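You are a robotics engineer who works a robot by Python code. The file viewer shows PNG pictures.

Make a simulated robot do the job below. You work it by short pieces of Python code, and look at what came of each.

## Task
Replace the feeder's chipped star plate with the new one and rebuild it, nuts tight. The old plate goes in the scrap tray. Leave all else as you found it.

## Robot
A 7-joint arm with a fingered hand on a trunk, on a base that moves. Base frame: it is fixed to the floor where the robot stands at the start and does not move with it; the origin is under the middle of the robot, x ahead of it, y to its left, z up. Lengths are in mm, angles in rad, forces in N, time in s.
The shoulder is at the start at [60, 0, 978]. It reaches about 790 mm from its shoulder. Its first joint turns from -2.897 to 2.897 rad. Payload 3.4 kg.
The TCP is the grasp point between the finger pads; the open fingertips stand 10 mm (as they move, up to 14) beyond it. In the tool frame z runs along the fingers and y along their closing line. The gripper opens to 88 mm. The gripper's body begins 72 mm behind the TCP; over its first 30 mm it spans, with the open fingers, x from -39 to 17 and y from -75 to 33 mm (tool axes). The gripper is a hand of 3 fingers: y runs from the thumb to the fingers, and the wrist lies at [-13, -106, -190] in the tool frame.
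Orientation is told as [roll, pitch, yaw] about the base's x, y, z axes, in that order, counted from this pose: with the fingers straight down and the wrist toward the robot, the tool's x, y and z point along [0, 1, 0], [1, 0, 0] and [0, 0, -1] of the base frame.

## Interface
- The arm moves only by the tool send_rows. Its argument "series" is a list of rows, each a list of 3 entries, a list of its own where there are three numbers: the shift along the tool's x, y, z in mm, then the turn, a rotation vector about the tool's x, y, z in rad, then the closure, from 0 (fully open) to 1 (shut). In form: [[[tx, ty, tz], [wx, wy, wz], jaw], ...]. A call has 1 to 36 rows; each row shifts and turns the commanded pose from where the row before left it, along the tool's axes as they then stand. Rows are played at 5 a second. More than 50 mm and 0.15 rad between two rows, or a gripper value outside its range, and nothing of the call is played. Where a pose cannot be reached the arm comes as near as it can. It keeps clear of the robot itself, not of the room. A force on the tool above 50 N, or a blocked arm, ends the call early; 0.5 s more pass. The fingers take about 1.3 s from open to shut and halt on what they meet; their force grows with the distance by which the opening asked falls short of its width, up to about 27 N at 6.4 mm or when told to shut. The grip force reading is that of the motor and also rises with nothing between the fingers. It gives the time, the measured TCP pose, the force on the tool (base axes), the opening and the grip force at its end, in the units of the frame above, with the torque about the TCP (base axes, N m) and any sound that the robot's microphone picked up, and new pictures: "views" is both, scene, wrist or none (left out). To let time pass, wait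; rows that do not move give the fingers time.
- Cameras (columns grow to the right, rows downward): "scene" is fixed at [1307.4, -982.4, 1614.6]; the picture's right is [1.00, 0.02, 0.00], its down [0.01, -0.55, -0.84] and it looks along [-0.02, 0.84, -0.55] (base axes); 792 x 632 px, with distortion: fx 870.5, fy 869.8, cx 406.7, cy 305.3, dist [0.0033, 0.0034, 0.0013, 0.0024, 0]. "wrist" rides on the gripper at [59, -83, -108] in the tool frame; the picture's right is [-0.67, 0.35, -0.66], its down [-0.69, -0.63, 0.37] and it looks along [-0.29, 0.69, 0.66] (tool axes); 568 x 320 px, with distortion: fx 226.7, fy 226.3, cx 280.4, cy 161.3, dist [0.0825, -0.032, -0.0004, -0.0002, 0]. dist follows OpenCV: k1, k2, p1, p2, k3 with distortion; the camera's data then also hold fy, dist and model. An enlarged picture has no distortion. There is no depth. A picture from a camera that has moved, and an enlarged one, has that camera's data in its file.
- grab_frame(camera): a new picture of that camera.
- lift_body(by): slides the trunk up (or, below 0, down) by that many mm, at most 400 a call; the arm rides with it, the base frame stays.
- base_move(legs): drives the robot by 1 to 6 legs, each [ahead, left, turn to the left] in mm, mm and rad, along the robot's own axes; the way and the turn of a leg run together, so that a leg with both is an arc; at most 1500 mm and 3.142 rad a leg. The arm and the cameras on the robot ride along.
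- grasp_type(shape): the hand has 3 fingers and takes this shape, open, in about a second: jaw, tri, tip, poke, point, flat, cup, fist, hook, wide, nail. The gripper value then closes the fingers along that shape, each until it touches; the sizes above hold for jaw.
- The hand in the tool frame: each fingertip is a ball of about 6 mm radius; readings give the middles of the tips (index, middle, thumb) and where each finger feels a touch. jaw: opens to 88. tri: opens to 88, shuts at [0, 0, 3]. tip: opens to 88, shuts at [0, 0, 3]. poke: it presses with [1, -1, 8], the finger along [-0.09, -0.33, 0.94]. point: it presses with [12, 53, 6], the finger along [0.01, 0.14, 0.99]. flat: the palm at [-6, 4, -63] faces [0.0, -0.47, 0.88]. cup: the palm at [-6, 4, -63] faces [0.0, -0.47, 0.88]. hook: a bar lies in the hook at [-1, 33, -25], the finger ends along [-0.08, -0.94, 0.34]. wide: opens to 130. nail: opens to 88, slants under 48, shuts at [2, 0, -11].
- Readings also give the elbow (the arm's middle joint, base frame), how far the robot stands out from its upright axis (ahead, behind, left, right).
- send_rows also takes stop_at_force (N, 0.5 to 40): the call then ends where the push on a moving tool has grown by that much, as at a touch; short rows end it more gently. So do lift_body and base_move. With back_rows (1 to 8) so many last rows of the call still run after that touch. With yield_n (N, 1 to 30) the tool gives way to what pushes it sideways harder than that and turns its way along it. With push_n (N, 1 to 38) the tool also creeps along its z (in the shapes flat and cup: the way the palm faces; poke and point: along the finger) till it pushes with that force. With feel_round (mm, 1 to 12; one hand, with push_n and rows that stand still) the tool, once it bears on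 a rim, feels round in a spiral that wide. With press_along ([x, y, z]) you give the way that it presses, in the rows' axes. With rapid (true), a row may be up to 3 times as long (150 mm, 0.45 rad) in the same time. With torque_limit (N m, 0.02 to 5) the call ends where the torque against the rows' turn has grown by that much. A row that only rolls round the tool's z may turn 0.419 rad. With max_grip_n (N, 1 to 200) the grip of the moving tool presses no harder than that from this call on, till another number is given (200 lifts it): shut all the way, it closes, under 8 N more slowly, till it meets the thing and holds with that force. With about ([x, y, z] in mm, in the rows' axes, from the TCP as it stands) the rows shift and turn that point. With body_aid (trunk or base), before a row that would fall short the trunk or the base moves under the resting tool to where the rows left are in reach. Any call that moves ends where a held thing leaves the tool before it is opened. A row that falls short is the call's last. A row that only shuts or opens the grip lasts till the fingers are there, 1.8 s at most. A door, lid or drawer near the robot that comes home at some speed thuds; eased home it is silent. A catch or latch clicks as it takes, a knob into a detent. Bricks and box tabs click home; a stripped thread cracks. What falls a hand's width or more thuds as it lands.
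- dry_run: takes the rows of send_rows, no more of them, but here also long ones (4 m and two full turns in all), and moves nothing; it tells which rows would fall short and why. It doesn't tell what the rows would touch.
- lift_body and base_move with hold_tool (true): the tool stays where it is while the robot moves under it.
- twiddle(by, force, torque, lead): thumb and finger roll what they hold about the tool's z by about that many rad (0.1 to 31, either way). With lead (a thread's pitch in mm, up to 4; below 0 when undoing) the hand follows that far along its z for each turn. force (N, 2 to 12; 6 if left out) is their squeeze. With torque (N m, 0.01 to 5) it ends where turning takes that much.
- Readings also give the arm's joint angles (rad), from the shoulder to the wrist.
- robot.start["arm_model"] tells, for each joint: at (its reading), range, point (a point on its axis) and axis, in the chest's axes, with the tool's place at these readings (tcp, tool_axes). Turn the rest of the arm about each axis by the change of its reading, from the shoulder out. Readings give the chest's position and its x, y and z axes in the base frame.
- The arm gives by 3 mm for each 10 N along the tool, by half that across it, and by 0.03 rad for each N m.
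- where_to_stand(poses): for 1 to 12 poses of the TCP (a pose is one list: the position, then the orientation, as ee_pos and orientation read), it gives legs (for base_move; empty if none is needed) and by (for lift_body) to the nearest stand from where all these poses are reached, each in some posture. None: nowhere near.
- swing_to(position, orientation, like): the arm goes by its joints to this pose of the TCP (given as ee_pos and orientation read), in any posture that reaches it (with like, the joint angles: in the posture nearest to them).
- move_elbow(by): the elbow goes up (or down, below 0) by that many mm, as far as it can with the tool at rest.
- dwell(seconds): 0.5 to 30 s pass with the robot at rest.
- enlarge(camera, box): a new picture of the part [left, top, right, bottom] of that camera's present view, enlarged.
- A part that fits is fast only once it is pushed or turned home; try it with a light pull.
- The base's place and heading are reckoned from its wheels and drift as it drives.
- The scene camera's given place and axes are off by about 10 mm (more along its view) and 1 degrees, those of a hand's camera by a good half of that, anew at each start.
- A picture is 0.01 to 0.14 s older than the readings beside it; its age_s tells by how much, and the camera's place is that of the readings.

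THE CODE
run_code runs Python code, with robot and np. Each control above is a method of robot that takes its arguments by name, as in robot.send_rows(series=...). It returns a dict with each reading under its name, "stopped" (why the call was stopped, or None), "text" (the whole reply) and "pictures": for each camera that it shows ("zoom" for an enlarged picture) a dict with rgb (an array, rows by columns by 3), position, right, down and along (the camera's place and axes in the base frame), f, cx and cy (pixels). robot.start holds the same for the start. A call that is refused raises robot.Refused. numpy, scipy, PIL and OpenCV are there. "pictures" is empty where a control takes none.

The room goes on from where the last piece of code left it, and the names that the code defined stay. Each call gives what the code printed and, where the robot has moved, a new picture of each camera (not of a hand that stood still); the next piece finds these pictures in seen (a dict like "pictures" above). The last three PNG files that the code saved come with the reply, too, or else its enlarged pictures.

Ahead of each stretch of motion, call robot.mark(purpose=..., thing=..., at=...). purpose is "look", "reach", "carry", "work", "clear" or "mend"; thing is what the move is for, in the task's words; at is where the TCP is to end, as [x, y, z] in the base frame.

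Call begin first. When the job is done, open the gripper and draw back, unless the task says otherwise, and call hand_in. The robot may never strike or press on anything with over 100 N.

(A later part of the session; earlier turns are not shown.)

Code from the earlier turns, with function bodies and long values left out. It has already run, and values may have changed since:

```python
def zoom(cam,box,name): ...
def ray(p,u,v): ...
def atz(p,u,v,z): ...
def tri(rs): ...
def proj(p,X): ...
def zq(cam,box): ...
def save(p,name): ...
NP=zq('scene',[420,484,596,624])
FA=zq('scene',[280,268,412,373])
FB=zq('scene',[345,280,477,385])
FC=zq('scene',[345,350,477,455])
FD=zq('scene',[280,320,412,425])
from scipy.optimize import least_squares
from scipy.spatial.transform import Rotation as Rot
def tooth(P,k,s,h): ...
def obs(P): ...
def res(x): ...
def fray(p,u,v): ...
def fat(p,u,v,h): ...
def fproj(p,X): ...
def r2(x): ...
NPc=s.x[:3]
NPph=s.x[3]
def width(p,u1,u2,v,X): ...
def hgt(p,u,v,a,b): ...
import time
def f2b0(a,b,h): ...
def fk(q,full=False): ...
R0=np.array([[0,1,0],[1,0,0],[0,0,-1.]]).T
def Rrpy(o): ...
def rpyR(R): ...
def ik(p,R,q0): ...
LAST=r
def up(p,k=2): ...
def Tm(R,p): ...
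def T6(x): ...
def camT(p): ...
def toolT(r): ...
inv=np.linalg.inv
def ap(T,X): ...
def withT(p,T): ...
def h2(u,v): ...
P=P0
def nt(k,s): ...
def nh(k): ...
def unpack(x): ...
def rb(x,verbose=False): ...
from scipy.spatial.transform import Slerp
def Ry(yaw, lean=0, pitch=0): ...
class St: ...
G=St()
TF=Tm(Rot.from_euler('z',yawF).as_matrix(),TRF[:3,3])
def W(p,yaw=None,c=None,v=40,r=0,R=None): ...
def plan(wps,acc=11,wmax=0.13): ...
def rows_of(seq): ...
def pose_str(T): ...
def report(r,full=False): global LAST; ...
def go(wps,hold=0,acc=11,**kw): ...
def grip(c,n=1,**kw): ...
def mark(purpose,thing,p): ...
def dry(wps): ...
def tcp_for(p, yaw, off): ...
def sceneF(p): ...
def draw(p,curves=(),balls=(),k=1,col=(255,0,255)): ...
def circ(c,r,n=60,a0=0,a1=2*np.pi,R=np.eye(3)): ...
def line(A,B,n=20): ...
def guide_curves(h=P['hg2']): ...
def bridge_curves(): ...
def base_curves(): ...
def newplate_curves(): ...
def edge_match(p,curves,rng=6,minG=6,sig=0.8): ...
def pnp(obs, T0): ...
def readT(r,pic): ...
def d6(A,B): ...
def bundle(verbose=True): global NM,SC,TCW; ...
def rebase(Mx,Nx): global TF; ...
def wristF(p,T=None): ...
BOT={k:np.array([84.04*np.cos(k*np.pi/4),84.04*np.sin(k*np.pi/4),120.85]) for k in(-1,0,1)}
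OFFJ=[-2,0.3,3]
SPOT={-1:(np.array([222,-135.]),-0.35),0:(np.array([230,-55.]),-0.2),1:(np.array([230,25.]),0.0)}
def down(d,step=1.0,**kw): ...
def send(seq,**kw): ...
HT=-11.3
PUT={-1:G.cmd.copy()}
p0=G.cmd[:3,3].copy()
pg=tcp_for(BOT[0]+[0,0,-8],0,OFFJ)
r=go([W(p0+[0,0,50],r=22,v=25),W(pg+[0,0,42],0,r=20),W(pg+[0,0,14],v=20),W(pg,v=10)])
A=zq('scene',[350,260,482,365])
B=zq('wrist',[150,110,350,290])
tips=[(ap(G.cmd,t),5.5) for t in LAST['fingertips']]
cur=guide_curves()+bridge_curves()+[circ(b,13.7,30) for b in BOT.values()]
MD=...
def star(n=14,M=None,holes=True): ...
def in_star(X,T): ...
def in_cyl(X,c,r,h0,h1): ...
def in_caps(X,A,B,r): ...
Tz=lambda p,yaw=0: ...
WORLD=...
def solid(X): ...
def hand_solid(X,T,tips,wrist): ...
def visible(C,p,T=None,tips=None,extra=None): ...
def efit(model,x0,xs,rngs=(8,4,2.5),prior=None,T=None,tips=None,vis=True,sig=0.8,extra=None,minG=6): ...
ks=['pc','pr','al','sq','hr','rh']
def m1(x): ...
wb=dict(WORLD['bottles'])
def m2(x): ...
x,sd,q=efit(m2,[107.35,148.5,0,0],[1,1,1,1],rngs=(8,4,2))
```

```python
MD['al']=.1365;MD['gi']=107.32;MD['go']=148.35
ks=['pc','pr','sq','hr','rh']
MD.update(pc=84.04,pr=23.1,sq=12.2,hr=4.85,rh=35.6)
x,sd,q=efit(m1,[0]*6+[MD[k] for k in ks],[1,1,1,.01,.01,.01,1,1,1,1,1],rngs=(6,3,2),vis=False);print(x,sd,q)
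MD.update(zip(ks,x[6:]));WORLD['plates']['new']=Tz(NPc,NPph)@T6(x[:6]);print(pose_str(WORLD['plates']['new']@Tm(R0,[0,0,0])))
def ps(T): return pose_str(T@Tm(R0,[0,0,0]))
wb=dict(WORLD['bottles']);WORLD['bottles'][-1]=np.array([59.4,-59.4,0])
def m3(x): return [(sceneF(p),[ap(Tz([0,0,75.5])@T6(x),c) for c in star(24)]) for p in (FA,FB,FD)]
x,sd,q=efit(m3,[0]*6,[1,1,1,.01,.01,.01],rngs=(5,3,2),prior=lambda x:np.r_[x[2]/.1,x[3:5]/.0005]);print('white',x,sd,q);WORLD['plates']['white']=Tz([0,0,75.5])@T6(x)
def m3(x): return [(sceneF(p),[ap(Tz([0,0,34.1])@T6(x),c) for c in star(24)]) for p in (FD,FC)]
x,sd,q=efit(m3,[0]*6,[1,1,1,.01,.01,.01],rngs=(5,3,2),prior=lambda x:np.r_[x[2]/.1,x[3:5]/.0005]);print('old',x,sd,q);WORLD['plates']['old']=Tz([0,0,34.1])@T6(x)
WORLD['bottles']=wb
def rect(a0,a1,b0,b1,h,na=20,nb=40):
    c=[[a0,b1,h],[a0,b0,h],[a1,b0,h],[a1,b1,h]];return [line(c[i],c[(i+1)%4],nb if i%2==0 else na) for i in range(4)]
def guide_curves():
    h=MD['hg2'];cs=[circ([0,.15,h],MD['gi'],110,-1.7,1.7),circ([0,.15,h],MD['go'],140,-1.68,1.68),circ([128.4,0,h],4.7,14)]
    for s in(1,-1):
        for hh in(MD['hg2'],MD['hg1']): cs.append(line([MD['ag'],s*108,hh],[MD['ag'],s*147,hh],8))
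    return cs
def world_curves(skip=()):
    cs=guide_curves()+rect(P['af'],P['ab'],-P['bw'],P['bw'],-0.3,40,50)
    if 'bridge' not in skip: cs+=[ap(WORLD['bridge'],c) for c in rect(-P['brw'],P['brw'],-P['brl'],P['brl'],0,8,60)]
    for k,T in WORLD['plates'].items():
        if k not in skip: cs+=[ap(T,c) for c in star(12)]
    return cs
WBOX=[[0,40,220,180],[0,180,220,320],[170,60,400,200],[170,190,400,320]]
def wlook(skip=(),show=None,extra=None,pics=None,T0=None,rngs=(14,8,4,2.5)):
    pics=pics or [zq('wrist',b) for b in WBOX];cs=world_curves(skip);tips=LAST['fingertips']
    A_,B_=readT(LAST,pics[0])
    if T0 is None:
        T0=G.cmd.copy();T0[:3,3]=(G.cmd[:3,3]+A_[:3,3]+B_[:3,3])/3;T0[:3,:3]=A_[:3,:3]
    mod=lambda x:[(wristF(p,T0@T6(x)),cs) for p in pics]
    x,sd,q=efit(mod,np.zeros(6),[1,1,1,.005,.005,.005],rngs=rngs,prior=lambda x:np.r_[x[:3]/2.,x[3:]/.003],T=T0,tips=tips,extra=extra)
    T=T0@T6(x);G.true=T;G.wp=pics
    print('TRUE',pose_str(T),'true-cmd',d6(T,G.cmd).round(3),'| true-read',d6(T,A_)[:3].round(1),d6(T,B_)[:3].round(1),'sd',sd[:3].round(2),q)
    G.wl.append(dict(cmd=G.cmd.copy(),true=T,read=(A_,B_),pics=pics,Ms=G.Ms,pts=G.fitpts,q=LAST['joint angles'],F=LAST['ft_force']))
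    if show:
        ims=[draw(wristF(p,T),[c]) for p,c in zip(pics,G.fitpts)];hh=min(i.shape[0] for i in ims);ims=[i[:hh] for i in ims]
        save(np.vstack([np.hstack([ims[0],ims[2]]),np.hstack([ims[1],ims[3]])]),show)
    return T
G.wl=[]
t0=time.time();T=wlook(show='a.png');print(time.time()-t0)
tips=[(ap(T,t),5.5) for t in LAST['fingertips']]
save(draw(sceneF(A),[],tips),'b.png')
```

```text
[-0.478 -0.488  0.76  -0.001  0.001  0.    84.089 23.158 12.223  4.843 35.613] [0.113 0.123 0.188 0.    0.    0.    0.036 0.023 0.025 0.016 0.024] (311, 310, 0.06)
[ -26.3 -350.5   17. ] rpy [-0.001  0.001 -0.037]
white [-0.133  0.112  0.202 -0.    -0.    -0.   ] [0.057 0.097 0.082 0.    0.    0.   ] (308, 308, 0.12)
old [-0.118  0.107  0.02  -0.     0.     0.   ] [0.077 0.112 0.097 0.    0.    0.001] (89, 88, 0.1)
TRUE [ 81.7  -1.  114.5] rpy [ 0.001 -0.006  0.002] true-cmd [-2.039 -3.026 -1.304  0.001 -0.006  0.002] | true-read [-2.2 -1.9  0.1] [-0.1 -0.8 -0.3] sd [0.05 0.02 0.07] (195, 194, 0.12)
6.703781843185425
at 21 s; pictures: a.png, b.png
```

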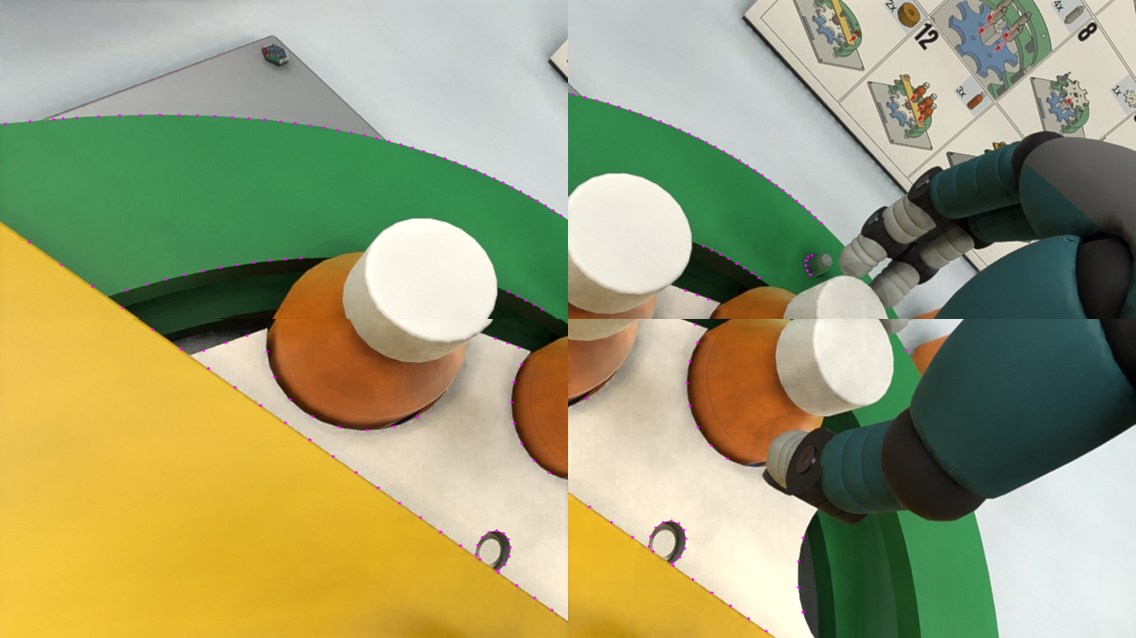

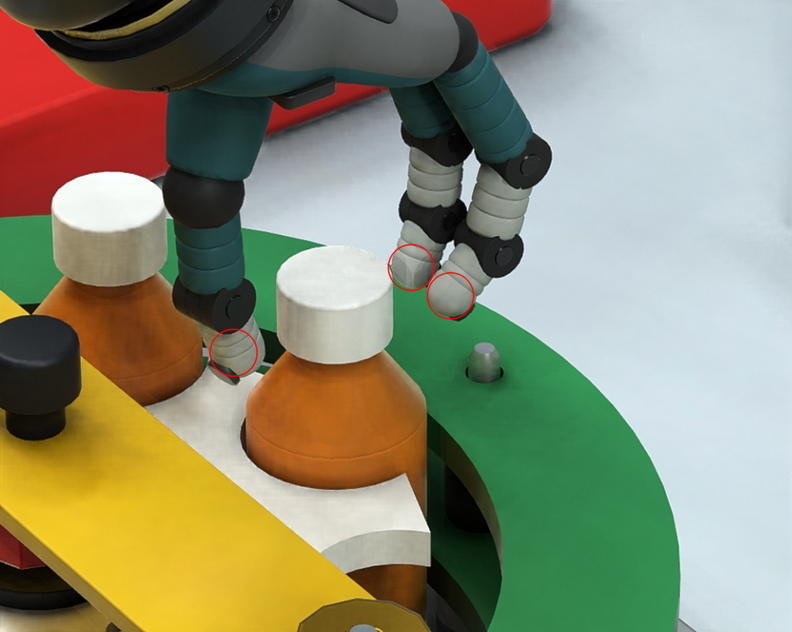

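```python
G.err=np.zeros(3)
def seterr(): G.err=G.true[:3,3]-G.cmd[:3,3]
seterr()
pg=tcp_for(BOT[0]+[0,0,-8],0,OFFJ)-G.err
r=go([W(pg,c=0.62,v=5)]);r=grip(0.8)
PICK={0:G.cmd.copy()}
assert 20<r['gripper_width']<30
p0=G.cmd[:3,3].copy();sp,yw=SPOT[0]
pe=tcp_for([*sp,112.85+HT],yw,OFFJ)
mark('carry','bottle',pe)
r=go([W(p0+[0,0,60],v=25),W(p0+[0,0,122],r=28,v=35),W([pe[0],pe[1],p0[2]+122],yw,r=40),W(pe+[0,0,22],v=35),W(pe+[0,0,4],v=12)])
r=down(8,1.0,stop_at_force=2)
```

```text
t 22.5 | cmd [ 85.8   5.  117.2] rpy [0. 0. 0.] | read [ 84.    3.5 116.6] rpy [ 0.002 -0.001  0.002] | F [-0.3 -0.4  0.1] M [ 0.01 -0.02 -0.05] | w 34.0 gf 0.0 | stop None
    fingertips: [[5.9, 22.6, 3.0], [-9.5, 22.2, 2.7], [0.1, -22.5, 1.9]] ; joint angles: [0.932, 0.141, 0.845, 1.895, -0.003, 0.513, -0.168] ; joints allow a turn about the tool's z of: [2.269, -2.094] ; trunk travel left (down, up): [-451.0, 139.0]
t 23.8 | cmd [ 85.8   5.  117.2] rpy [0. 0. 0.] | read [ 85.5   4.5 116.7] rpy [ 0.002 -0.001  0.002] | F [ 0.4 -0.   0. ] M [ 0.01  0.01 -0.04] | w 23.9 gf 8.6 | stop None
    mean force: [0.32, -0.02, 0.4] ; fingertips: [[4.9, 16.5, 3.4], [-9.7, 17.0, 3.1], [0.7, -17.3, 2.3]] ; touch: [[3.4, 12.8, 3.2], [-7.8, 12.7, 3.6], [-0.2, -13.3, 2.3]] ; joint angles: [0.932, 0.14, 0.846, 1.899, -0.002, 0.511, -0.169] ; joints allow a turn about the tool's z of: [2.269, -2.094] ; trunk travel left (down, up): [-451.0, 139.0]
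t 27.3 | cmd [230.1 -53.  108.6] rpy [ 0.   0.  -0.2] | read [229.7 -53.8 107.2] rpy [-0.001 -0.001 -0.197] | F [-0.5 -0.5 -1.2] M [ 0.03  0.02 -0.01] | w 21.5 gf 11.6 | stop None
    fingertips: [[4.8, 15.9, 2.9], [-8.9, 17.3, 3.7], [0.7, -17.3, 2.3]] ; touch: [[2.7, 13.0, 3.2], [-7.3, 13.0, 3.2], [-1.0, -12.7, 1.4]] ; joint angles: [0.487, 0.761, 0.595, 1.079, -0.569, 0.777, 0.272] ; joints allow a turn about the tool's z of: [1.047, -0.698] ; trunk travel left (down, up): [-451.0, 139.0]
t 28.9 | cmd [230.1 -53.  105.4] rpy [ 0.   0.  -0.2] | read [230.  -53.7 105.4] rpy [-0.001 -0.001 -0.197] | F [-1.1 -0.  -0.5] M [0.03 0.   0.  ] | w 20.0 gf 12.2 | stop stopped in row 6: the force on the tool changed by as much as was asked; the commanded pose now lies on the row's line, as far along as the tool got
    fingertips: [[5.7, 16.4, 2.3], [-8.7, 16.3, 2.8], [0.9, -17.2, 3.2]] ; touch: [[4.5, 12.6, 2.8], [-8.4, 12.8, 3.1], [-0.2, -12.7, 2.4]] ; joint angles: [0.483, 0.766, 0.592, 1.075, -0.571, 0.775, 0.272] ; joints allow a turn about the tool's z of: [1.047, -0.698] ; trunk travel left (down, up): [-452.0, 138.0] ; stopped in row 6: the force on the tool changed by as much as was asked; the commanded pose now lies on the row's line, as far along as the tool got
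at 29 s; pictures: scene, wrist
```

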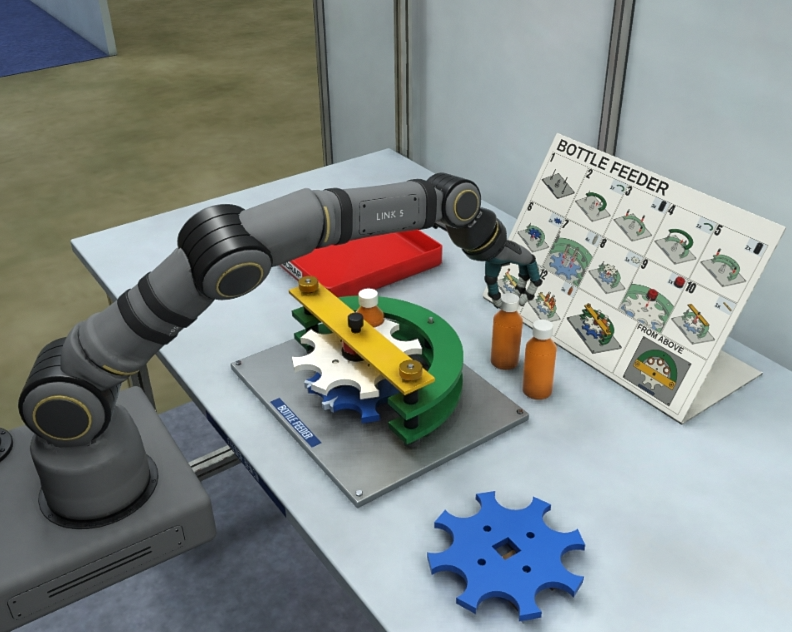

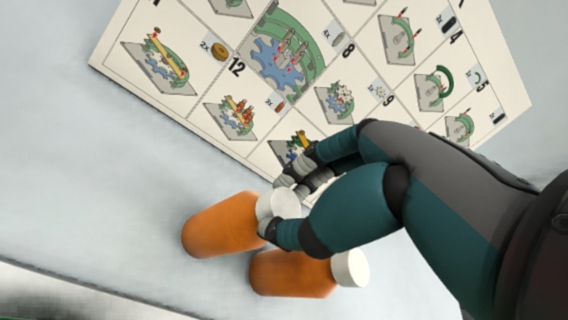

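```python
PUT[0]=G.cmd.copy();WORLD['bottles'][0]=np.array([230,-55,HT])
p0=G.cmd[:3,3].copy()
mark('clear','bottle',p0+[0,0,45])
r=grip(0.5)
pt=tcp_for(BOT[1]+[0,0,-8],0.6,OFFJ);pg=pt-G.err
mark('reach','bottle',pg)
r=go([W(p0+[0,0,52],r=22,v=25),W(pg+[0,0,45],0.6,r=22),W(pg+[0,0,20],v=20)])
T=wlook(show='a.png');seterr()
```

```text
t 30.3 | cmd [230.1 -53.  105.4] rpy [ 0.   0.  -0.2] | read [229.5 -53.7 105.2] rpy [-0.001 -0.001 -0.197] | F [ 0.4 -0.   0.3] M [-0.05 -0.01 -0.02] | w 43.0 gf 0.2 | stop None
    mean force: [0.0, 0.1, 0.28] ; fingertips: [[5.4, 28.2, 3.3], [-10.0, 27.5, 2.5], [0.2, -29.3, 3.5]] ; joint angles: [0.485, 0.764, 0.592, 1.079, -0.569, 0.773, 0.272] ; joints allow a turn about the tool's z of: [1.047, -0.698] ; trunk travel left (down, up): [-452.0, 138.0]
t 33.1 | cmd [ 60.1  63.9 137.2] rpy [0.  0.  0.6] | read [ 60.   62.  137.1] rpy [0.    0.    0.599] | F [ 0.3 -0.5  0. ] M [0.01 0.01 0.03] | w 43.7 gf 0.0 | stop None
    fingertips: [[5.4, 28.2, 3.3], [-10.1, 27.9, 3.4], [0.2, -29.3, 3.5]] ; joint angles: [1.393, 0.326, 1.44, 1.857, 0.105, 0.724, -0.749] ; joints allow a turn about the tool's z of: [2.967, -1.745] ; trunk travel left (down, up): [-452.0, 138.0]
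TRUE [ 58.7  60.9 136.5] rpy [-0.008 -0.005  0.595] true-cmd [-1.375 -3.074 -0.665 -0.004 -0.009 -0.005] | true-read [-1.2 -1.1 -0.7] [-1.1 -1.6 -1.8] sd [0.06 0.06 0.08] (210, 175, 0.28)
at 33 s; pictures: scene, wrist, a.png
```

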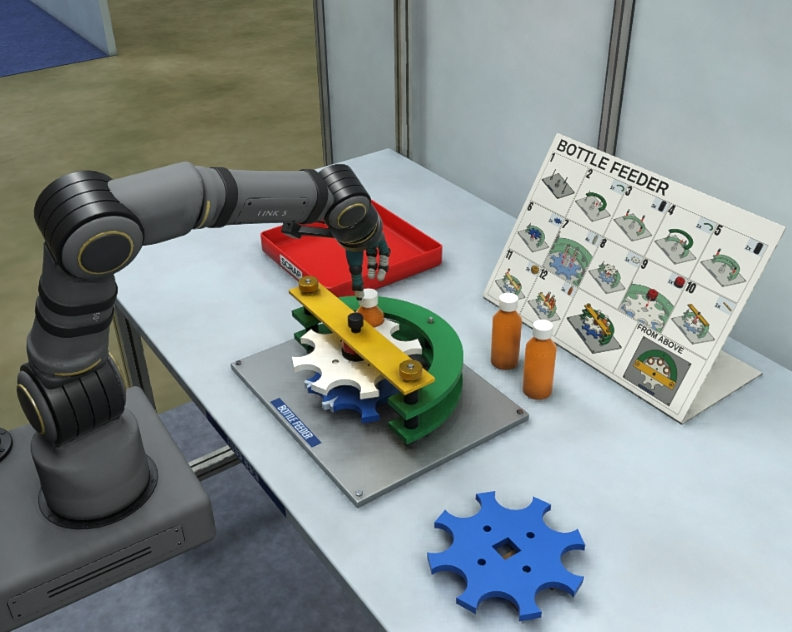

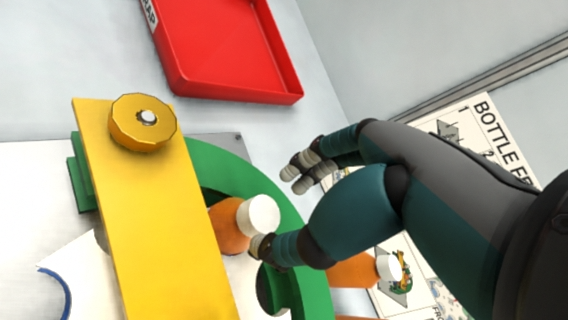

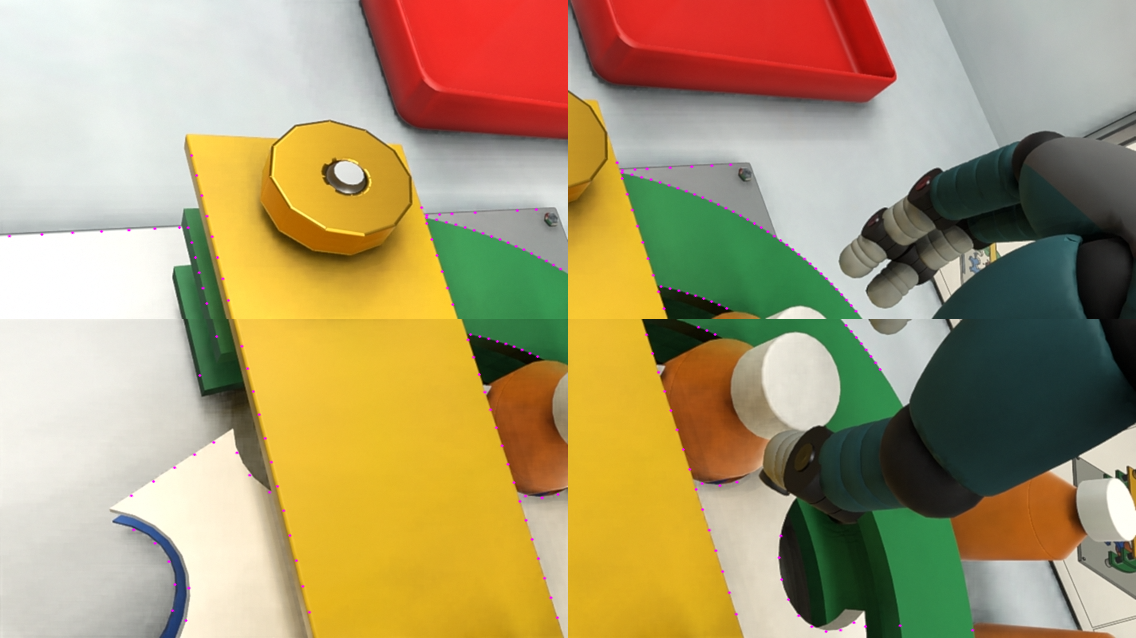

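```python
pg=pt-G.err
r=go([W(pg,v=10)]);r=grip(0.8)
PICK[1]=G.cmd.copy()
assert 20<r['gripper_width']<30
p0=G.cmd[:3,3].copy();sp,yw=SPOT[1]
pe=tcp_for([*sp,112.85+HT],yw,OFFJ)
mark('carry','bottle',pe)
r=go([W(p0+[0,0,60],v=25),W(p0+[0,0,122],r=28,v=35),W([pe[0],pe[1],p0[2]+122],yw,r=40),W(pe+[0,0,22],v=35),W(pe+[0,0,4],v=12)])
r=down(8,1.0,stop_at_force=2)
```

```text
t 34.3 | cmd [ 59.4  64.  116.5] rpy [0.  0.  0.6] | read [ 59.4  63.5 116.3] rpy [0.002 0.    0.598] | F [-0.5 -0.3 -1.2] M [0.01 0.01 0.03] | w 43.7 gf 0.0 | stop None
    fingertips: [[5.4, 28.2, 3.3], [-10.1, 27.9, 3.4], [0.2, -29.3, 3.5]] ; joint angles: [1.354, 0.353, 1.396, 1.902, 0.087, 0.661, -0.756] ; joints allow a turn about the tool's z of: [2.967, -1.92] ; trunk travel left (down, up): [-452.0, 138.0]
t 35.7 | cmd [ 59.4  64.  116.5] rpy [0.  0.  0.6] | read [ 59.4  63.5 116.1] rpy [0.002 0.    0.598] | F [-0.3 -0.7  0.6] M [-0.01 -0.02 -0.02] | w 25.3 gf 12.0 | stop None
    mean force: [-0.05, -0.13, 0.32] ; fingertips: [[6.7, 17.2, 2.3], [-9.5, 17.2, 2.0], [0.2, -17.0, 1.7]] ; touch: [[3.7, 13.2, 3.4], [-7.4, 14.5, 1.5], [-0.5, -12.3, 1.7]] ; joint angles: [1.353, 0.353, 1.396, 1.902, 0.087, 0.661, -0.756] ; joints allow a turn about the tool's z of: [2.967, -1.92] ; trunk travel left (down, up): [-452.0, 138.0]
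t 39.5 | cmd [229.7  27.  108.6] rpy [0. 0. 0.] | read [229.4  26.3 109.1] rpy [-0.001  0.001 -0.   ] | F [-0.1  0.5 -0.9] M [ 0.   -0.01  0.01] | w 24.6 gf 12.2 | stop None
    fingertips: [[4.4, 17.0, 3.2], [-8.7, 16.8, 2.9], [0.2, -17.0, 1.7]] ; touch: [[3.4, 13.7, 2.3], [-7.7, 13.9, 3.1], [0.5, -13.4, 1.9]] ; joint angles: [0.452, 0.759, 0.721, 1.133, -0.611, 0.773, 0.218] ; joints allow a turn about the tool's z of: [1.047, -0.698] ; trunk travel left (down, up): [-452.0, 138.0]
t 41.2 | cmd [229.7  27.  104.9] rpy [0. 0. 0.] | read [228.7  27.6 104.9] rpy [-0.001  0.001  0.002] | F [ 0.7 -0.6 -0.8] M [-0.01 -0.01 -0.03] | w 24.6 gf 11.5 | stop stopped in row 6: the force on the tool changed by as much as was asked; the commanded pose now lies on the row's line, as far along as the tool got
    fingertips: [[4.4, 17.0, 3.2], [-8.7, 16.8, 2.9], [0.2, -17.0, 1.7]] ; touch: [[3.6, 13.4, 2.7], [-8.7, 14.0, 2.6], [0.2, -12.6, 1.5]] ; joint angles: [0.452, 0.759, 0.716, 1.145, -0.613, 0.763, 0.223] ; joints allow a turn about the tool's z of: [1.047, -0.873] ; trunk travel left (down, up): [-452.0, 138.0] ; stopped in row 6: the force on the tool changed by as much as was asked; the commanded pose now lies on the row's line, as far along as the tool got
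at 41 s; pictures: scene, wrist
```

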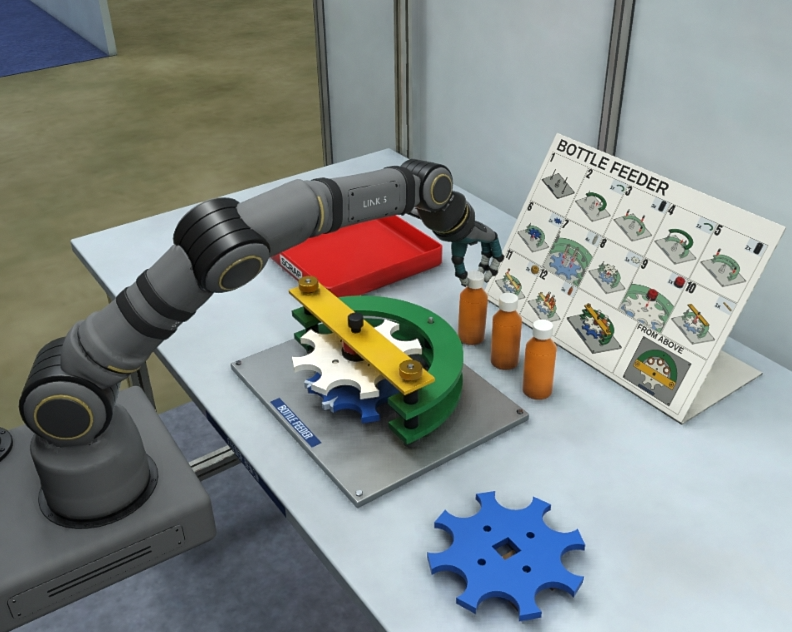

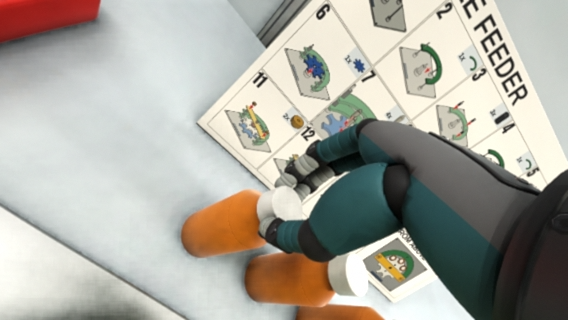

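```python
PUT[1]=G.cmd.copy();WORLD['bottles'][1]=np.array([230,25,HT])
p0=G.cmd[:3,3].copy()
mark('clear','bottle',p0+[0,0,45])
r=grip(0.5,max_grip_n=200)
NUT={1:np.array([0,128.4,124.]),-1:np.array([0,-128.4,124.])}
YN={1:0.15,-1:-0.3}
pt=tcp_for(NUT[1],YN[1],[0,0,3]);pg=pt-G.err
mark('reach','left brass nut',pg)
r=go([W(p0+[0,0,62],r=30,v=25),W(pg+[0,0,45],YN[1],c=0.0,r=15),W(pg+[0,0,32],v=20)])
r=robot.grasp_type(shape='tip');G.c=0;report(r)
T=wlook();seterr()
A=zq('scene',[250,190,400,310]);B=zq('wrist',[180,110,400,310])
tips=[(ap(T,t),5.5) for t in LAST['fingertips']]
save(draw(sceneF(A),[],tips),'a.png');save(draw(wristF(B,T),[circ([0,128.4,129.3],15,24)],tips,2),'b.png')
```

```text
t 42.6 | cmd [229.7  27.  104.9] rpy [0. 0. 0.] | read [229.8  25.6 104.5] rpy [-0.001  0.001  0.002] | F [ 0.   0.9 -0.4] M [ 0.01  0.01 -0.03] | w 42.5 gf 0.1 | stop None
    mean force: [0.13, 0.12, -0.08] ; fingertips: [[5.4, 27.6, 3.1], [-9.3, 28.3, 2.5], [-0.9, -27.9, 1.4]] ; joint angles: [0.454, 0.761, 0.716, 1.143, -0.611, 0.763, 0.22] ; joints allow a turn about the tool's z of: [1.047, -0.873] ; trunk travel left (down, up): [-452.0, 138.0]
t 45.6 | cmd [  1.4 131.5 159.7] rpy [0.   0.   0.15] | read [  1.  131.7 158.8] rpy [-0.    -0.001  0.15 ] | F [-0.4  0.1 -0.2] M [ 0.02 -0.01 -0.02] | w 88.1 gf 0.0 | stop None
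    fingertips: [[5.6, 50.5, 1.7], [-9.3, 51.2, 3.1], [-0.7, -51.0, 1.3]] ; joint angles: [0.768, -0.407, 0.806, 2.128, 0.555, 0.703, -0.417] ; joints allow a turn about the tool's z of: [0.175, -2.618] ; trunk travel left (down, up): [-452.0, 138.0]
t 46.5 | cmd [  1.4 131.5 159.7] rpy [0.   0.   0.15] | read [  0.7 131.5 159.1] rpy [-0.002 -0.001  0.148] | F [0.2 0.5 0.5] M [ 0.02 -0.01  0.  ] | w 86.5 gf 0.0 | stop None
    fingertips: [[1.1, 48.6, 2.7], [-7.9, -3.5, -35.5], [-0.7, -51.0, 1.3]] ; joint angles: [0.766, -0.408, 0.805, 2.129, 0.557, 0.705, -0.419] ; trunk travel left (down, up): [-452.0, 138.0]
TRUE [  1.2 127.7 157.8] rpy [-0.004 -0.002  0.149] true-cmd [-0.201 -3.727 -1.825 -0.003 -0.002 -0.001] | true-read [ 0.5 -3.8 -1.3] [-0.2 -2.6 -1.2] sd [0.07 0.08 0.13] (229, 213, 0.16)
at 46 s; pictures: scene, wrist, a.png, b.png
```

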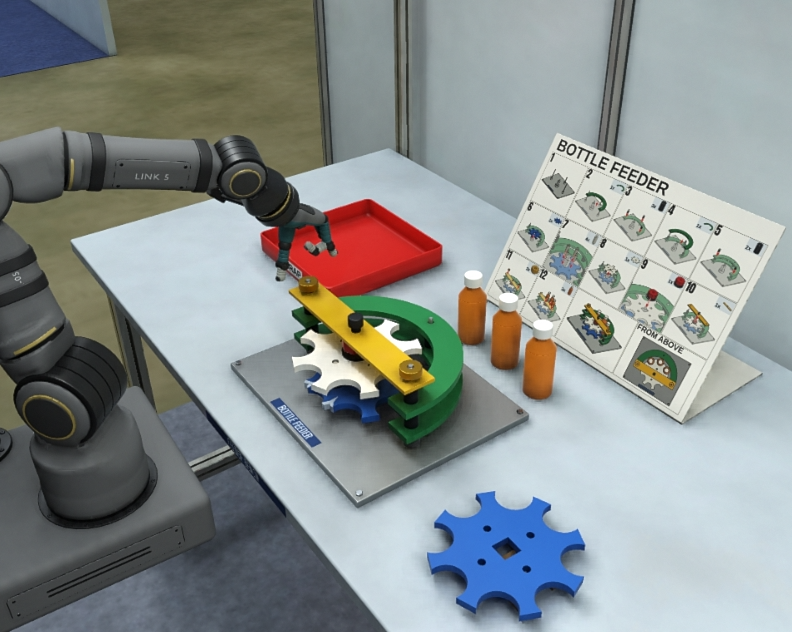

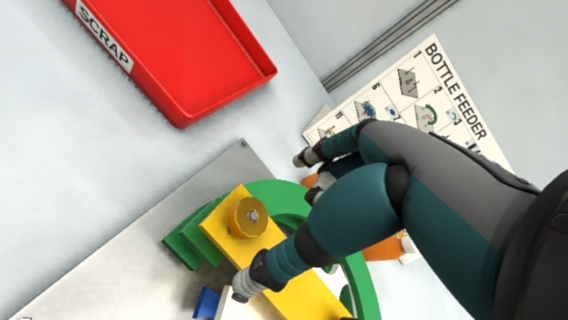

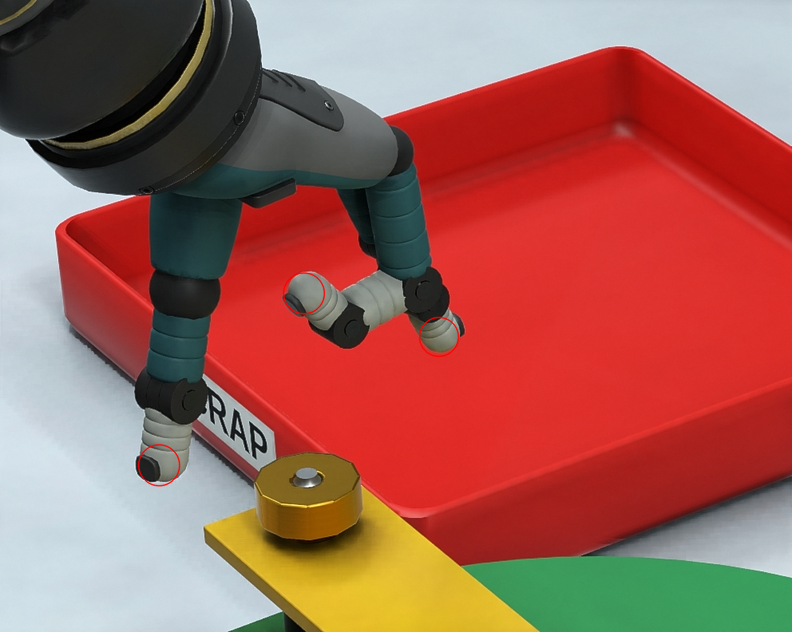

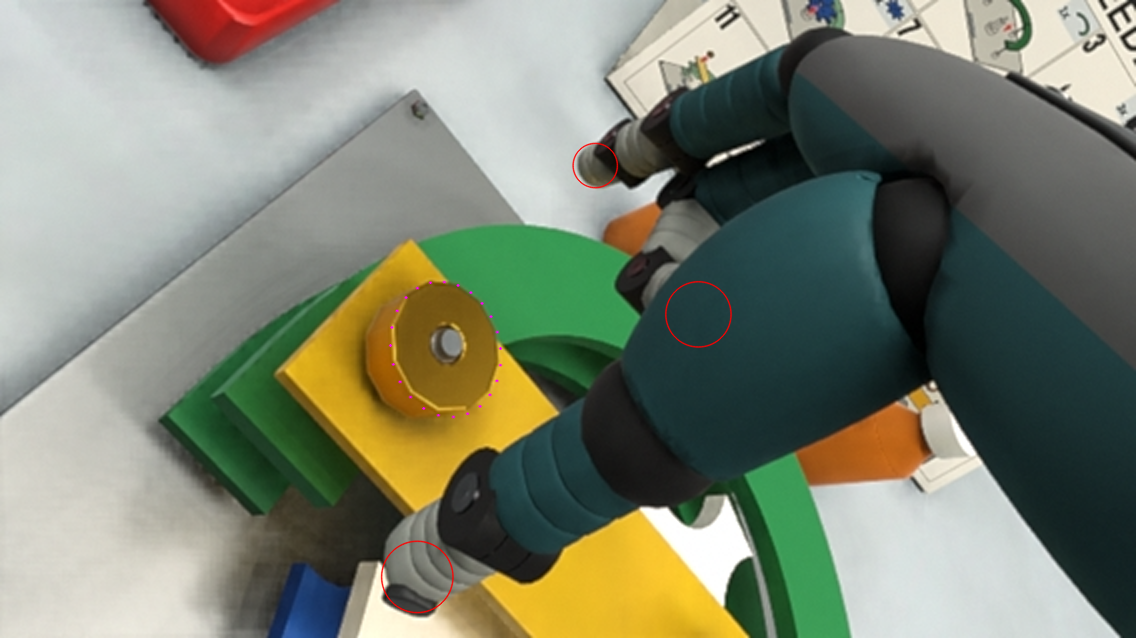

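```python
pg=pt-G.err
r=go([W(pg+[0,0,10],c=0.48,v=14),W(pg,c=0.56,v=8)])
A0=zq('scene',[270,240,350,304]);B0=zq('wrist',[215,150,340,270]);T0_=wlook()
mark('work','left brass nut',pg)
r=robot.twiddle(by=-6.28,force=10,torque=1.5,lead=-1.25);report(r,True)
A=zq('scene',[270,240,350,304]);B=zq('wrist',[215,150,340,270])
save(np.hstack([A0['rgb'],A['rgb']]),'a.png');save(np.hstack([B0['rgb'],B['rgb']]),'b.png')
```

```text
t 48.4 | cmd [  0.2 132.1 128.8] rpy [0.   0.   0.15] | read [ -1.  132.1 128.4] rpy [-0.002 -0.001  0.148] | F [-0.   0.8  0.3] M [ 0.01 -0.01  0.01] | w 35.6 gf 0.1 | stop None
    fingertips: [[-0.2, 23.5, 4.2], [-8.2, -3.4, -40.2], [0.1, -24.4, 3.6]] ; joint angles: [0.752, -0.37, 0.833, 2.204, 0.564, 0.595, -0.433] ; joints allow a turn about the tool's z of: [0.175, -2.967] ; trunk travel left (down, up): [-452.0, 138.0]
TRUE [  1.1 126.2 127.4] rpy [ 0.012 -0.001  0.149] true-cmd [ 0.859 -5.881 -1.392  0.012  0.    -0.001] | true-read [ 2.  -5.9 -1. ] [ 1.  -3.7 -1.9] sd [0.05 0.06 0.13] (154, 144, 0.15)
t 104.1 | cmd [  0.2 132.1 128.8] rpy [0.   0.   0.15] | read [  9.5 127.8 129.9] rpy [ 0.01  -0.015  1.208] | F [ 0.9 -0.   0. ] M [-0.   -0.02  0.03] | w 34.3 gf 0.1 | stop None
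    time: 104.1 ; ee_pos: [1130.8, 94.0, 961.1] ; orientation: [0.01, -0.015, 1.848] ; ft_force: [0.7, 0.5, 0.0] ; mean force: [1.08, 0.71, 0.3] ; moment: [0.01, -0.02, 0.03] ; gripper_width: 34.3 ; gripper_force: 0.1 ; shape: tip ; fingertips: [[0.1, 24.3, 3.0], [-8.2, -3.4, -40.2], [0.1, -24.4, 3.6]] ; joint angles: [0.44, 0.096, 0.407, 1.868, 0.682, 1.096, -1.581] ; elbow: [921.9, -169.8, 1233.9] ; trunk travel left (down, up): [-452.0, 138.0] ; robot x, y, heading: [819.9, -225.6, 0.599] ; stands out: [474.0, 277.0, 276.0, 278.0] ; chest position: [819.7, -226.5, 979.3] ; chest axes: [[0.8268, 0.5624, 0.0004], [-0.5624, 0.8268, -0.0005], [-0.0006, 0.0002, 1.0]] ; fingers rolled: -6.283 ; strokes: 6
at 104 s; pictures: scene, wrist, a.png, b.png
```

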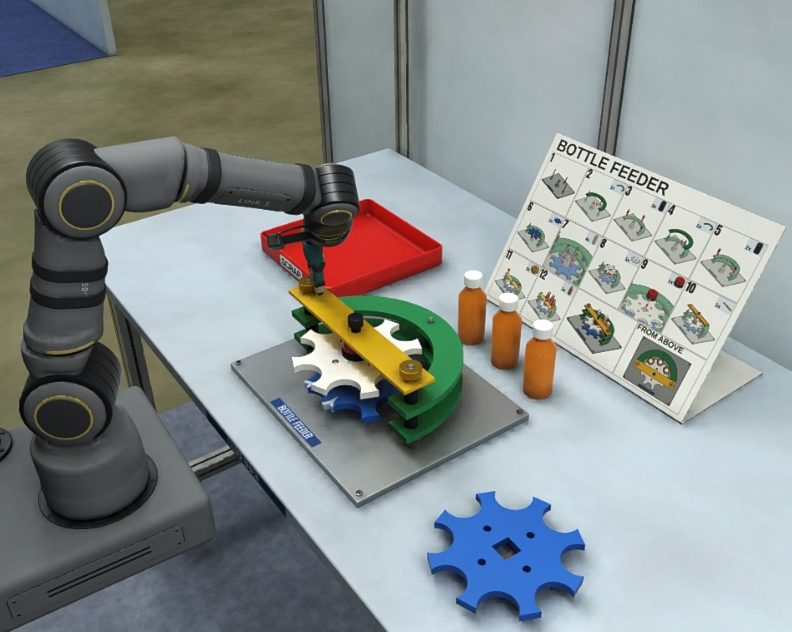

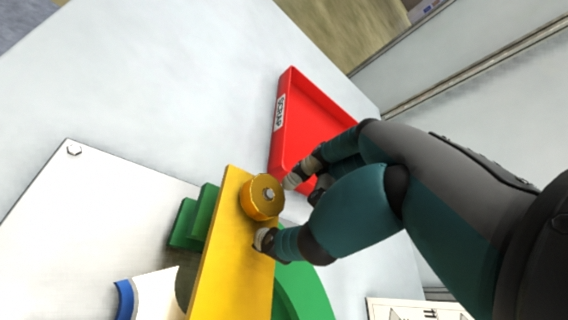

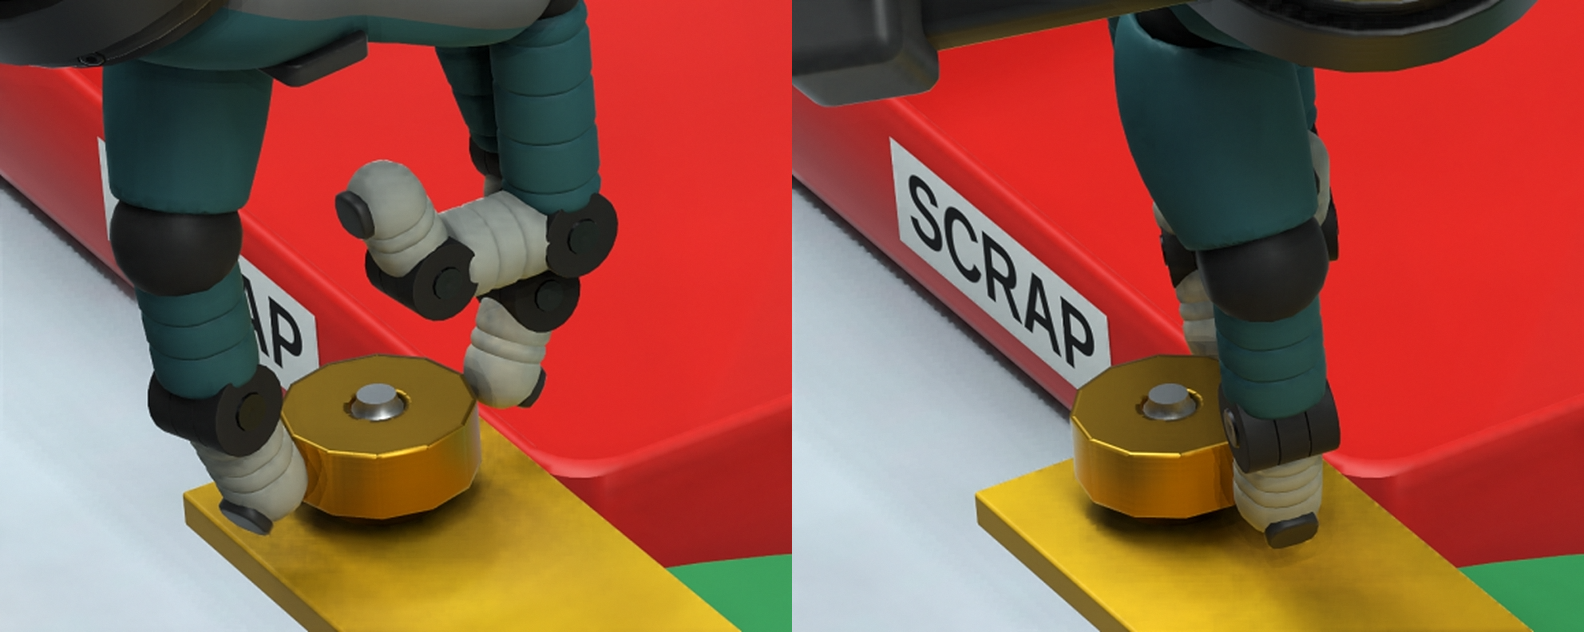

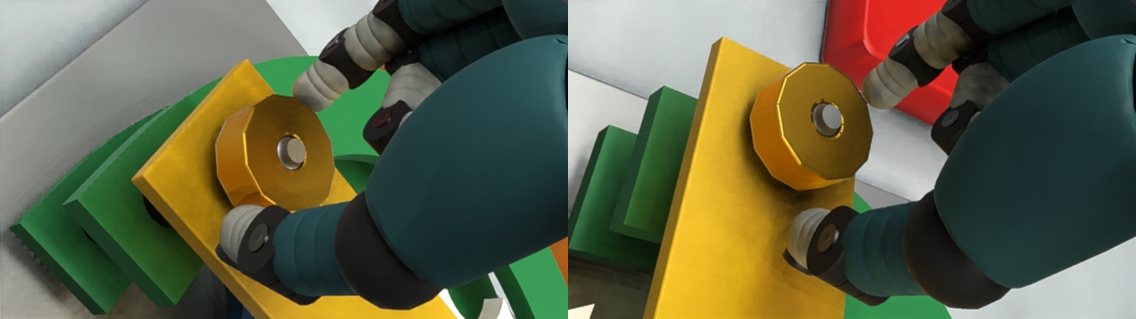

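```python
G.cmd=inv(TF)@toolT(LAST);G.c=0.58
T=wlook();seterr()
pt=tcp_for(NUT[1],0.2,OFFJ)
mark('mend','left brass nut',pt-G.err)
r=go([W(G.cmd[:3,3]+[0,0,12],c=0.45,v=10,r=6),W(pt-G.err+[0,0,24],0.2,c=0.2,v=15)])
r=robot.grasp_type(shape='jaw');G.c=0;report(r)
T=wlook();seterr()
pg=pt-G.err
r=go([W(pg+[0,0,8],c=0.45,v=14),W(pg,c=0.56,v=8)])
T=wlook();print('target',pt)
A=zq('scene',[270,240,350,304]);B=zq('wrist',[215,150,340,270])
tips=[(ap(T,t),5.5) for t in LAST['fingertips']]
save(draw(sceneF(A),[],tips),'a.png');save(draw(wristF(B,T),[circ([0,128.4,129.3],15,24)],tips,2),'b.png')
```

```text
TRUE [ 10.3 123.2 129.3] rpy [ 0.005 -0.013  1.205] true-cmd [ 0.81  -4.588 -0.607 -0.004 -0.004 -0.003] | true-read [ 0.8 -4.6 -0.6] [ 0.4 -2.5 -0.5] sd [0.04 0.05 0.11] (142, 126, 0.16)
t 107.0 | cmd [ -1.5 134.9 151.6] rpy [0.  0.  0.2] | read [ -0.7 134.3 151.9] rpy [-0.002 -0.001  0.203] | F [-0.3  0.4 -0.7] M [ 0.    0.   -0.02] | w 72.2 gf 0.1 | stop None
    fingertips: [[0.0, 41.4, 3.9], [-8.2, -3.4, -40.2], [-0.3, -41.6, 3.7]] ; joint angles: [0.541, -0.328, 0.637, 2.15, 0.44, 0.644, -0.38] ; joints allow a turn about the tool's z of: [0.349, -2.618] ; trunk travel left (down, up): [-452.0, 138.0]
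t 107.9 | cmd [ -1.5 134.9 151.6] rpy [0.  0.  0.2] | read [ -0.7 134.6 152. ] rpy [-0.002 -0.001  0.203] | F [0.4 0.5 0.1] M [ 0.01 -0.02  0.01] | w 80.0 gf 0.0 | stop None
    fingertips: [[5.5, 49.0, 2.4], [-9.0, 42.9, 4.8], [-0.5, -50.5, 1.7]] ; joint angles: [0.541, -0.328, 0.639, 2.149, 0.44, 0.644, -0.382] ; trunk travel left (down, up): [-452.0, 138.0]
TRUE [  0.1 131.1 150.1] rpy [-0.005 -0.005  0.203] true-cmd [ 1.574 -3.828 -1.509 -0.003 -0.006  0.003] | true-read [ 0.8 -3.5 -2. ] [ 0.1 -2.2 -2.1] sd [0.07 0.07 0.13] (216, 194, 0.16)
t 112.5 | cmd [ -2.3 134.1 128.5] rpy [0.  0.  0.2] | read [ -3.2 132.  128.8] rpy [-0.002 -0.001  0.203] | F [-0.1  0.4  0.1] M [-0.01 -0.   -0.03] | w 37.7 gf 0.1 | stop None
    fingertips: [[4.3, 25.2, 3.0], [-9.0, 25.3, 2.3], [0.1, -25.8, 2.9]] ; joint angles: [0.525, -0.304, 0.637, 2.21, 0.452, 0.567, -0.405] ; joints allow a turn about the tool's z of: [0.349, -2.967] ; trunk travel left (down, up): [-452.0, 138.0]
TRUE [ -0.8 127.3 127.5] rpy [ 0.01  -0.004  0.203] true-cmd [ 1.453 -6.865 -0.97   0.01  -0.002  0.003] | true-read [ 2.4 -4.8 -1.3] [ 1.1 -4.8 -1.1] sd [0.05 0.06 0.13] (145, 134, 0.15)
target [ -0.691 130.301 127.   ]
at 113 s; pictures: scene, wrist, a.png, b.png
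```

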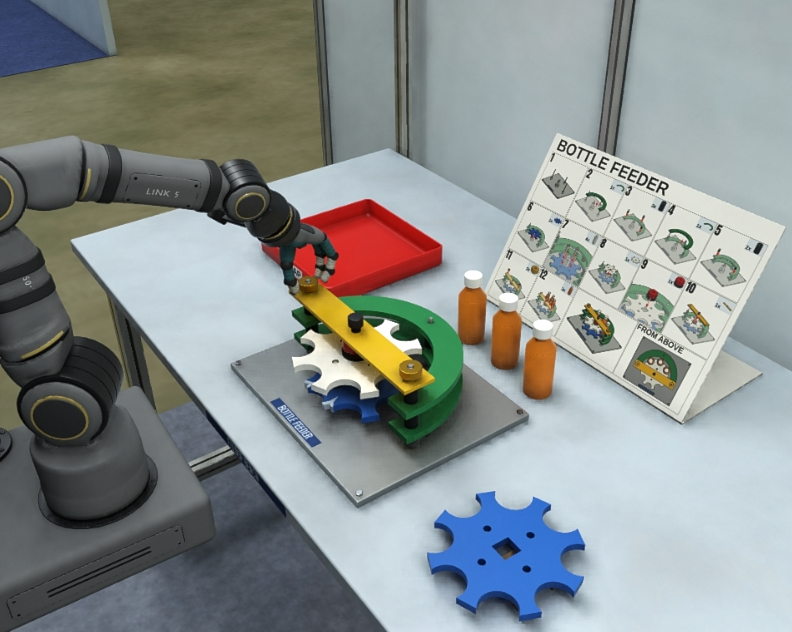

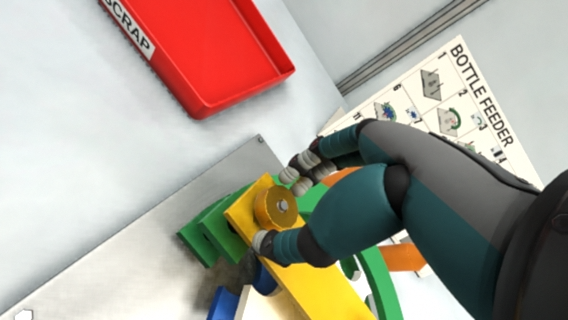

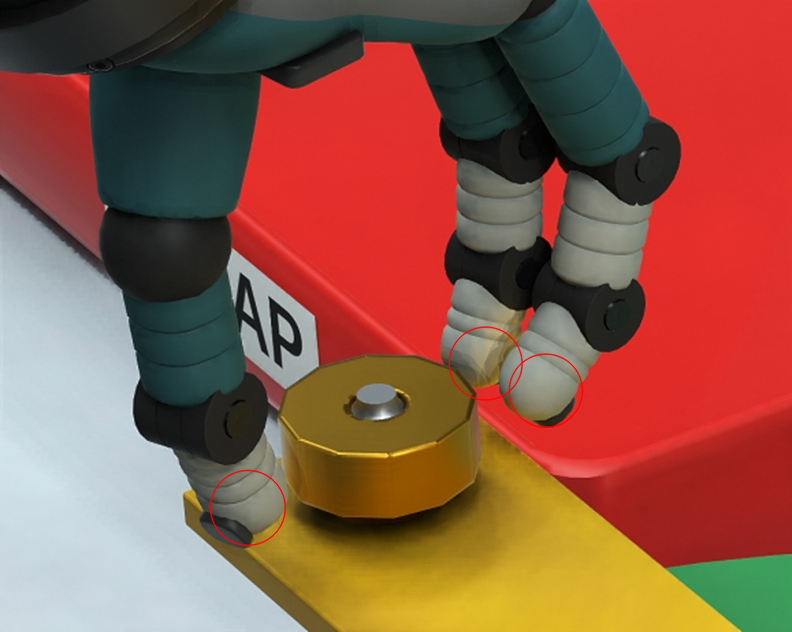

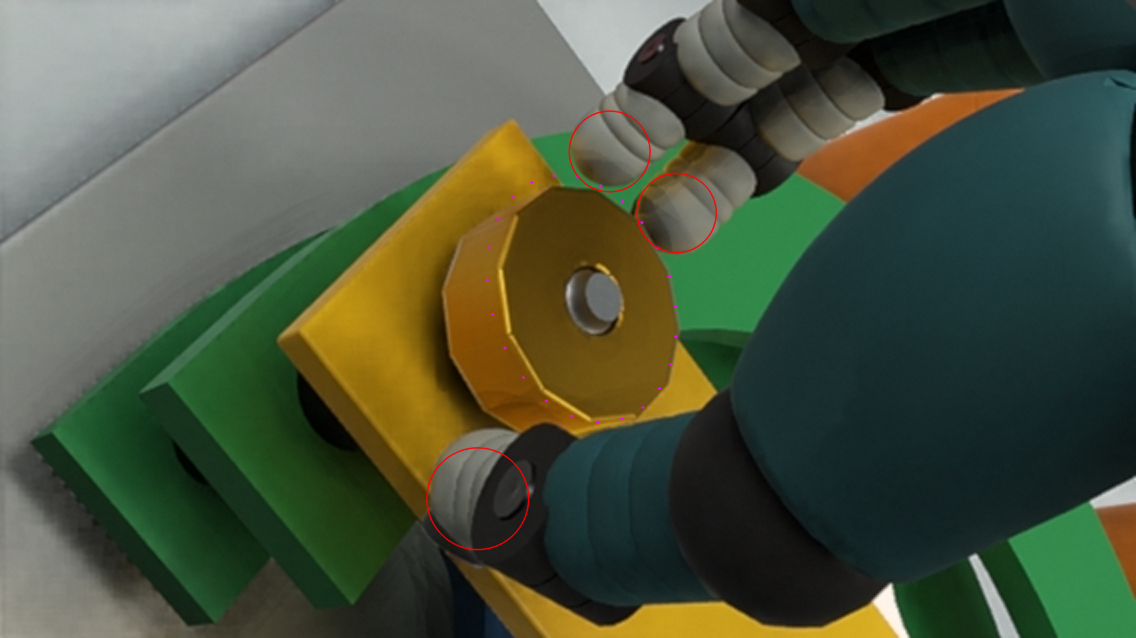

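```python
def poly(c,r,n,ph,m=4):
    V=[np.array(c,float)+[r*np.cos(ph+2*np.pi*k/n),r*np.sin(ph+2*np.pi*k/n),0] for k in range(n)]
    return [line(V[k],V[(k+1)%n],m) for k in range(n)]
# bridge from the scene camera: outer silhouette edges
def mb(x):
    T=Tz([x[0],x[1],x[2]],x[3]);w,l=x[4],x[5]
    cs=[line([w,-l,-.2],[w,l,-.2],60),line([-w,l,-.2],[w,l,-.2],10),line([-w,l,-4.65],[-w,-l,-4.65],60),line([-w,-l,-4.65],[w,-l,-4.65],10)]
    return [(sceneF(p),[ap(T,c) for c in cs]) for p in (FA,FB,FC)]
wb=dict(WORLD['bottles'])
x,sd,q=efit(mb,[0,0,112.3,0,23.5,148],[1,1,1,.01,1,1],rngs=(5,3,2),prior=lambda x:[(x[2]-112.3)/.05],vis=False);print('bridge',x,sd,q)
BR=x
for s,p in((1,FA),(-1,FC)):
    def mp(x): return [(sceneF(p),[circ([x[0],x[1],131.4],x[2],24)])]
    x,sd,q=efit(mp,[0,128.4*s,3.05],[1,1,1],rngs=(4,2),vis=False);print('post',s,x,q)
    best=None
    for ph in np.arange(0,.52,.13):
        def mn(x): return [(sceneF(p),[c for c in poly([x[0],x[1],129.3],x[2],12,x[3],5) if (c.mean(0)[:2]-x[:2])@np.array([.5,.86])>2])]
        x,sd,q=efit(mn,[0,128.4*s,14.9,ph],[1,1,1,.01],rngs=(4,2),vis=False,prior=lambda x:[(x[2]-14.9)/.1])
        if best is None or q[2]<best[1][2]: best=(x,q)
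    print('nut',s,best)
ims=[draw(wristF(p,G.true),[c]) for p,c in zip(G.wl[-1]['pics'],G.wl[-1]['pts'])]
save(np.vstack([np.hstack([ims[0],ims[2]]),np.hstack([ims[1],ims[3]])]),'a.png')
```

```text
bridge [  0.205   0.738 112.3     0.     24.023 148.972] [0.039 0.078 0.05  0.    0.01  0.049] (192, 191, 0.08)
post 1 [ -0.002 128.954   2.894] (24, 24, 0.07)
nut 1 (array([  0.136, 129.248,  14.862,   0.002]), (27, 27, 0.09))
post -1 [  -0.004 -128.318    2.908] (24, 24, 0.04)
nut -1 (array([   0.13 , -128.163,   14.909,    0.531]), (30, 30, 0.14))
at 113 s; pictures: a.png
```

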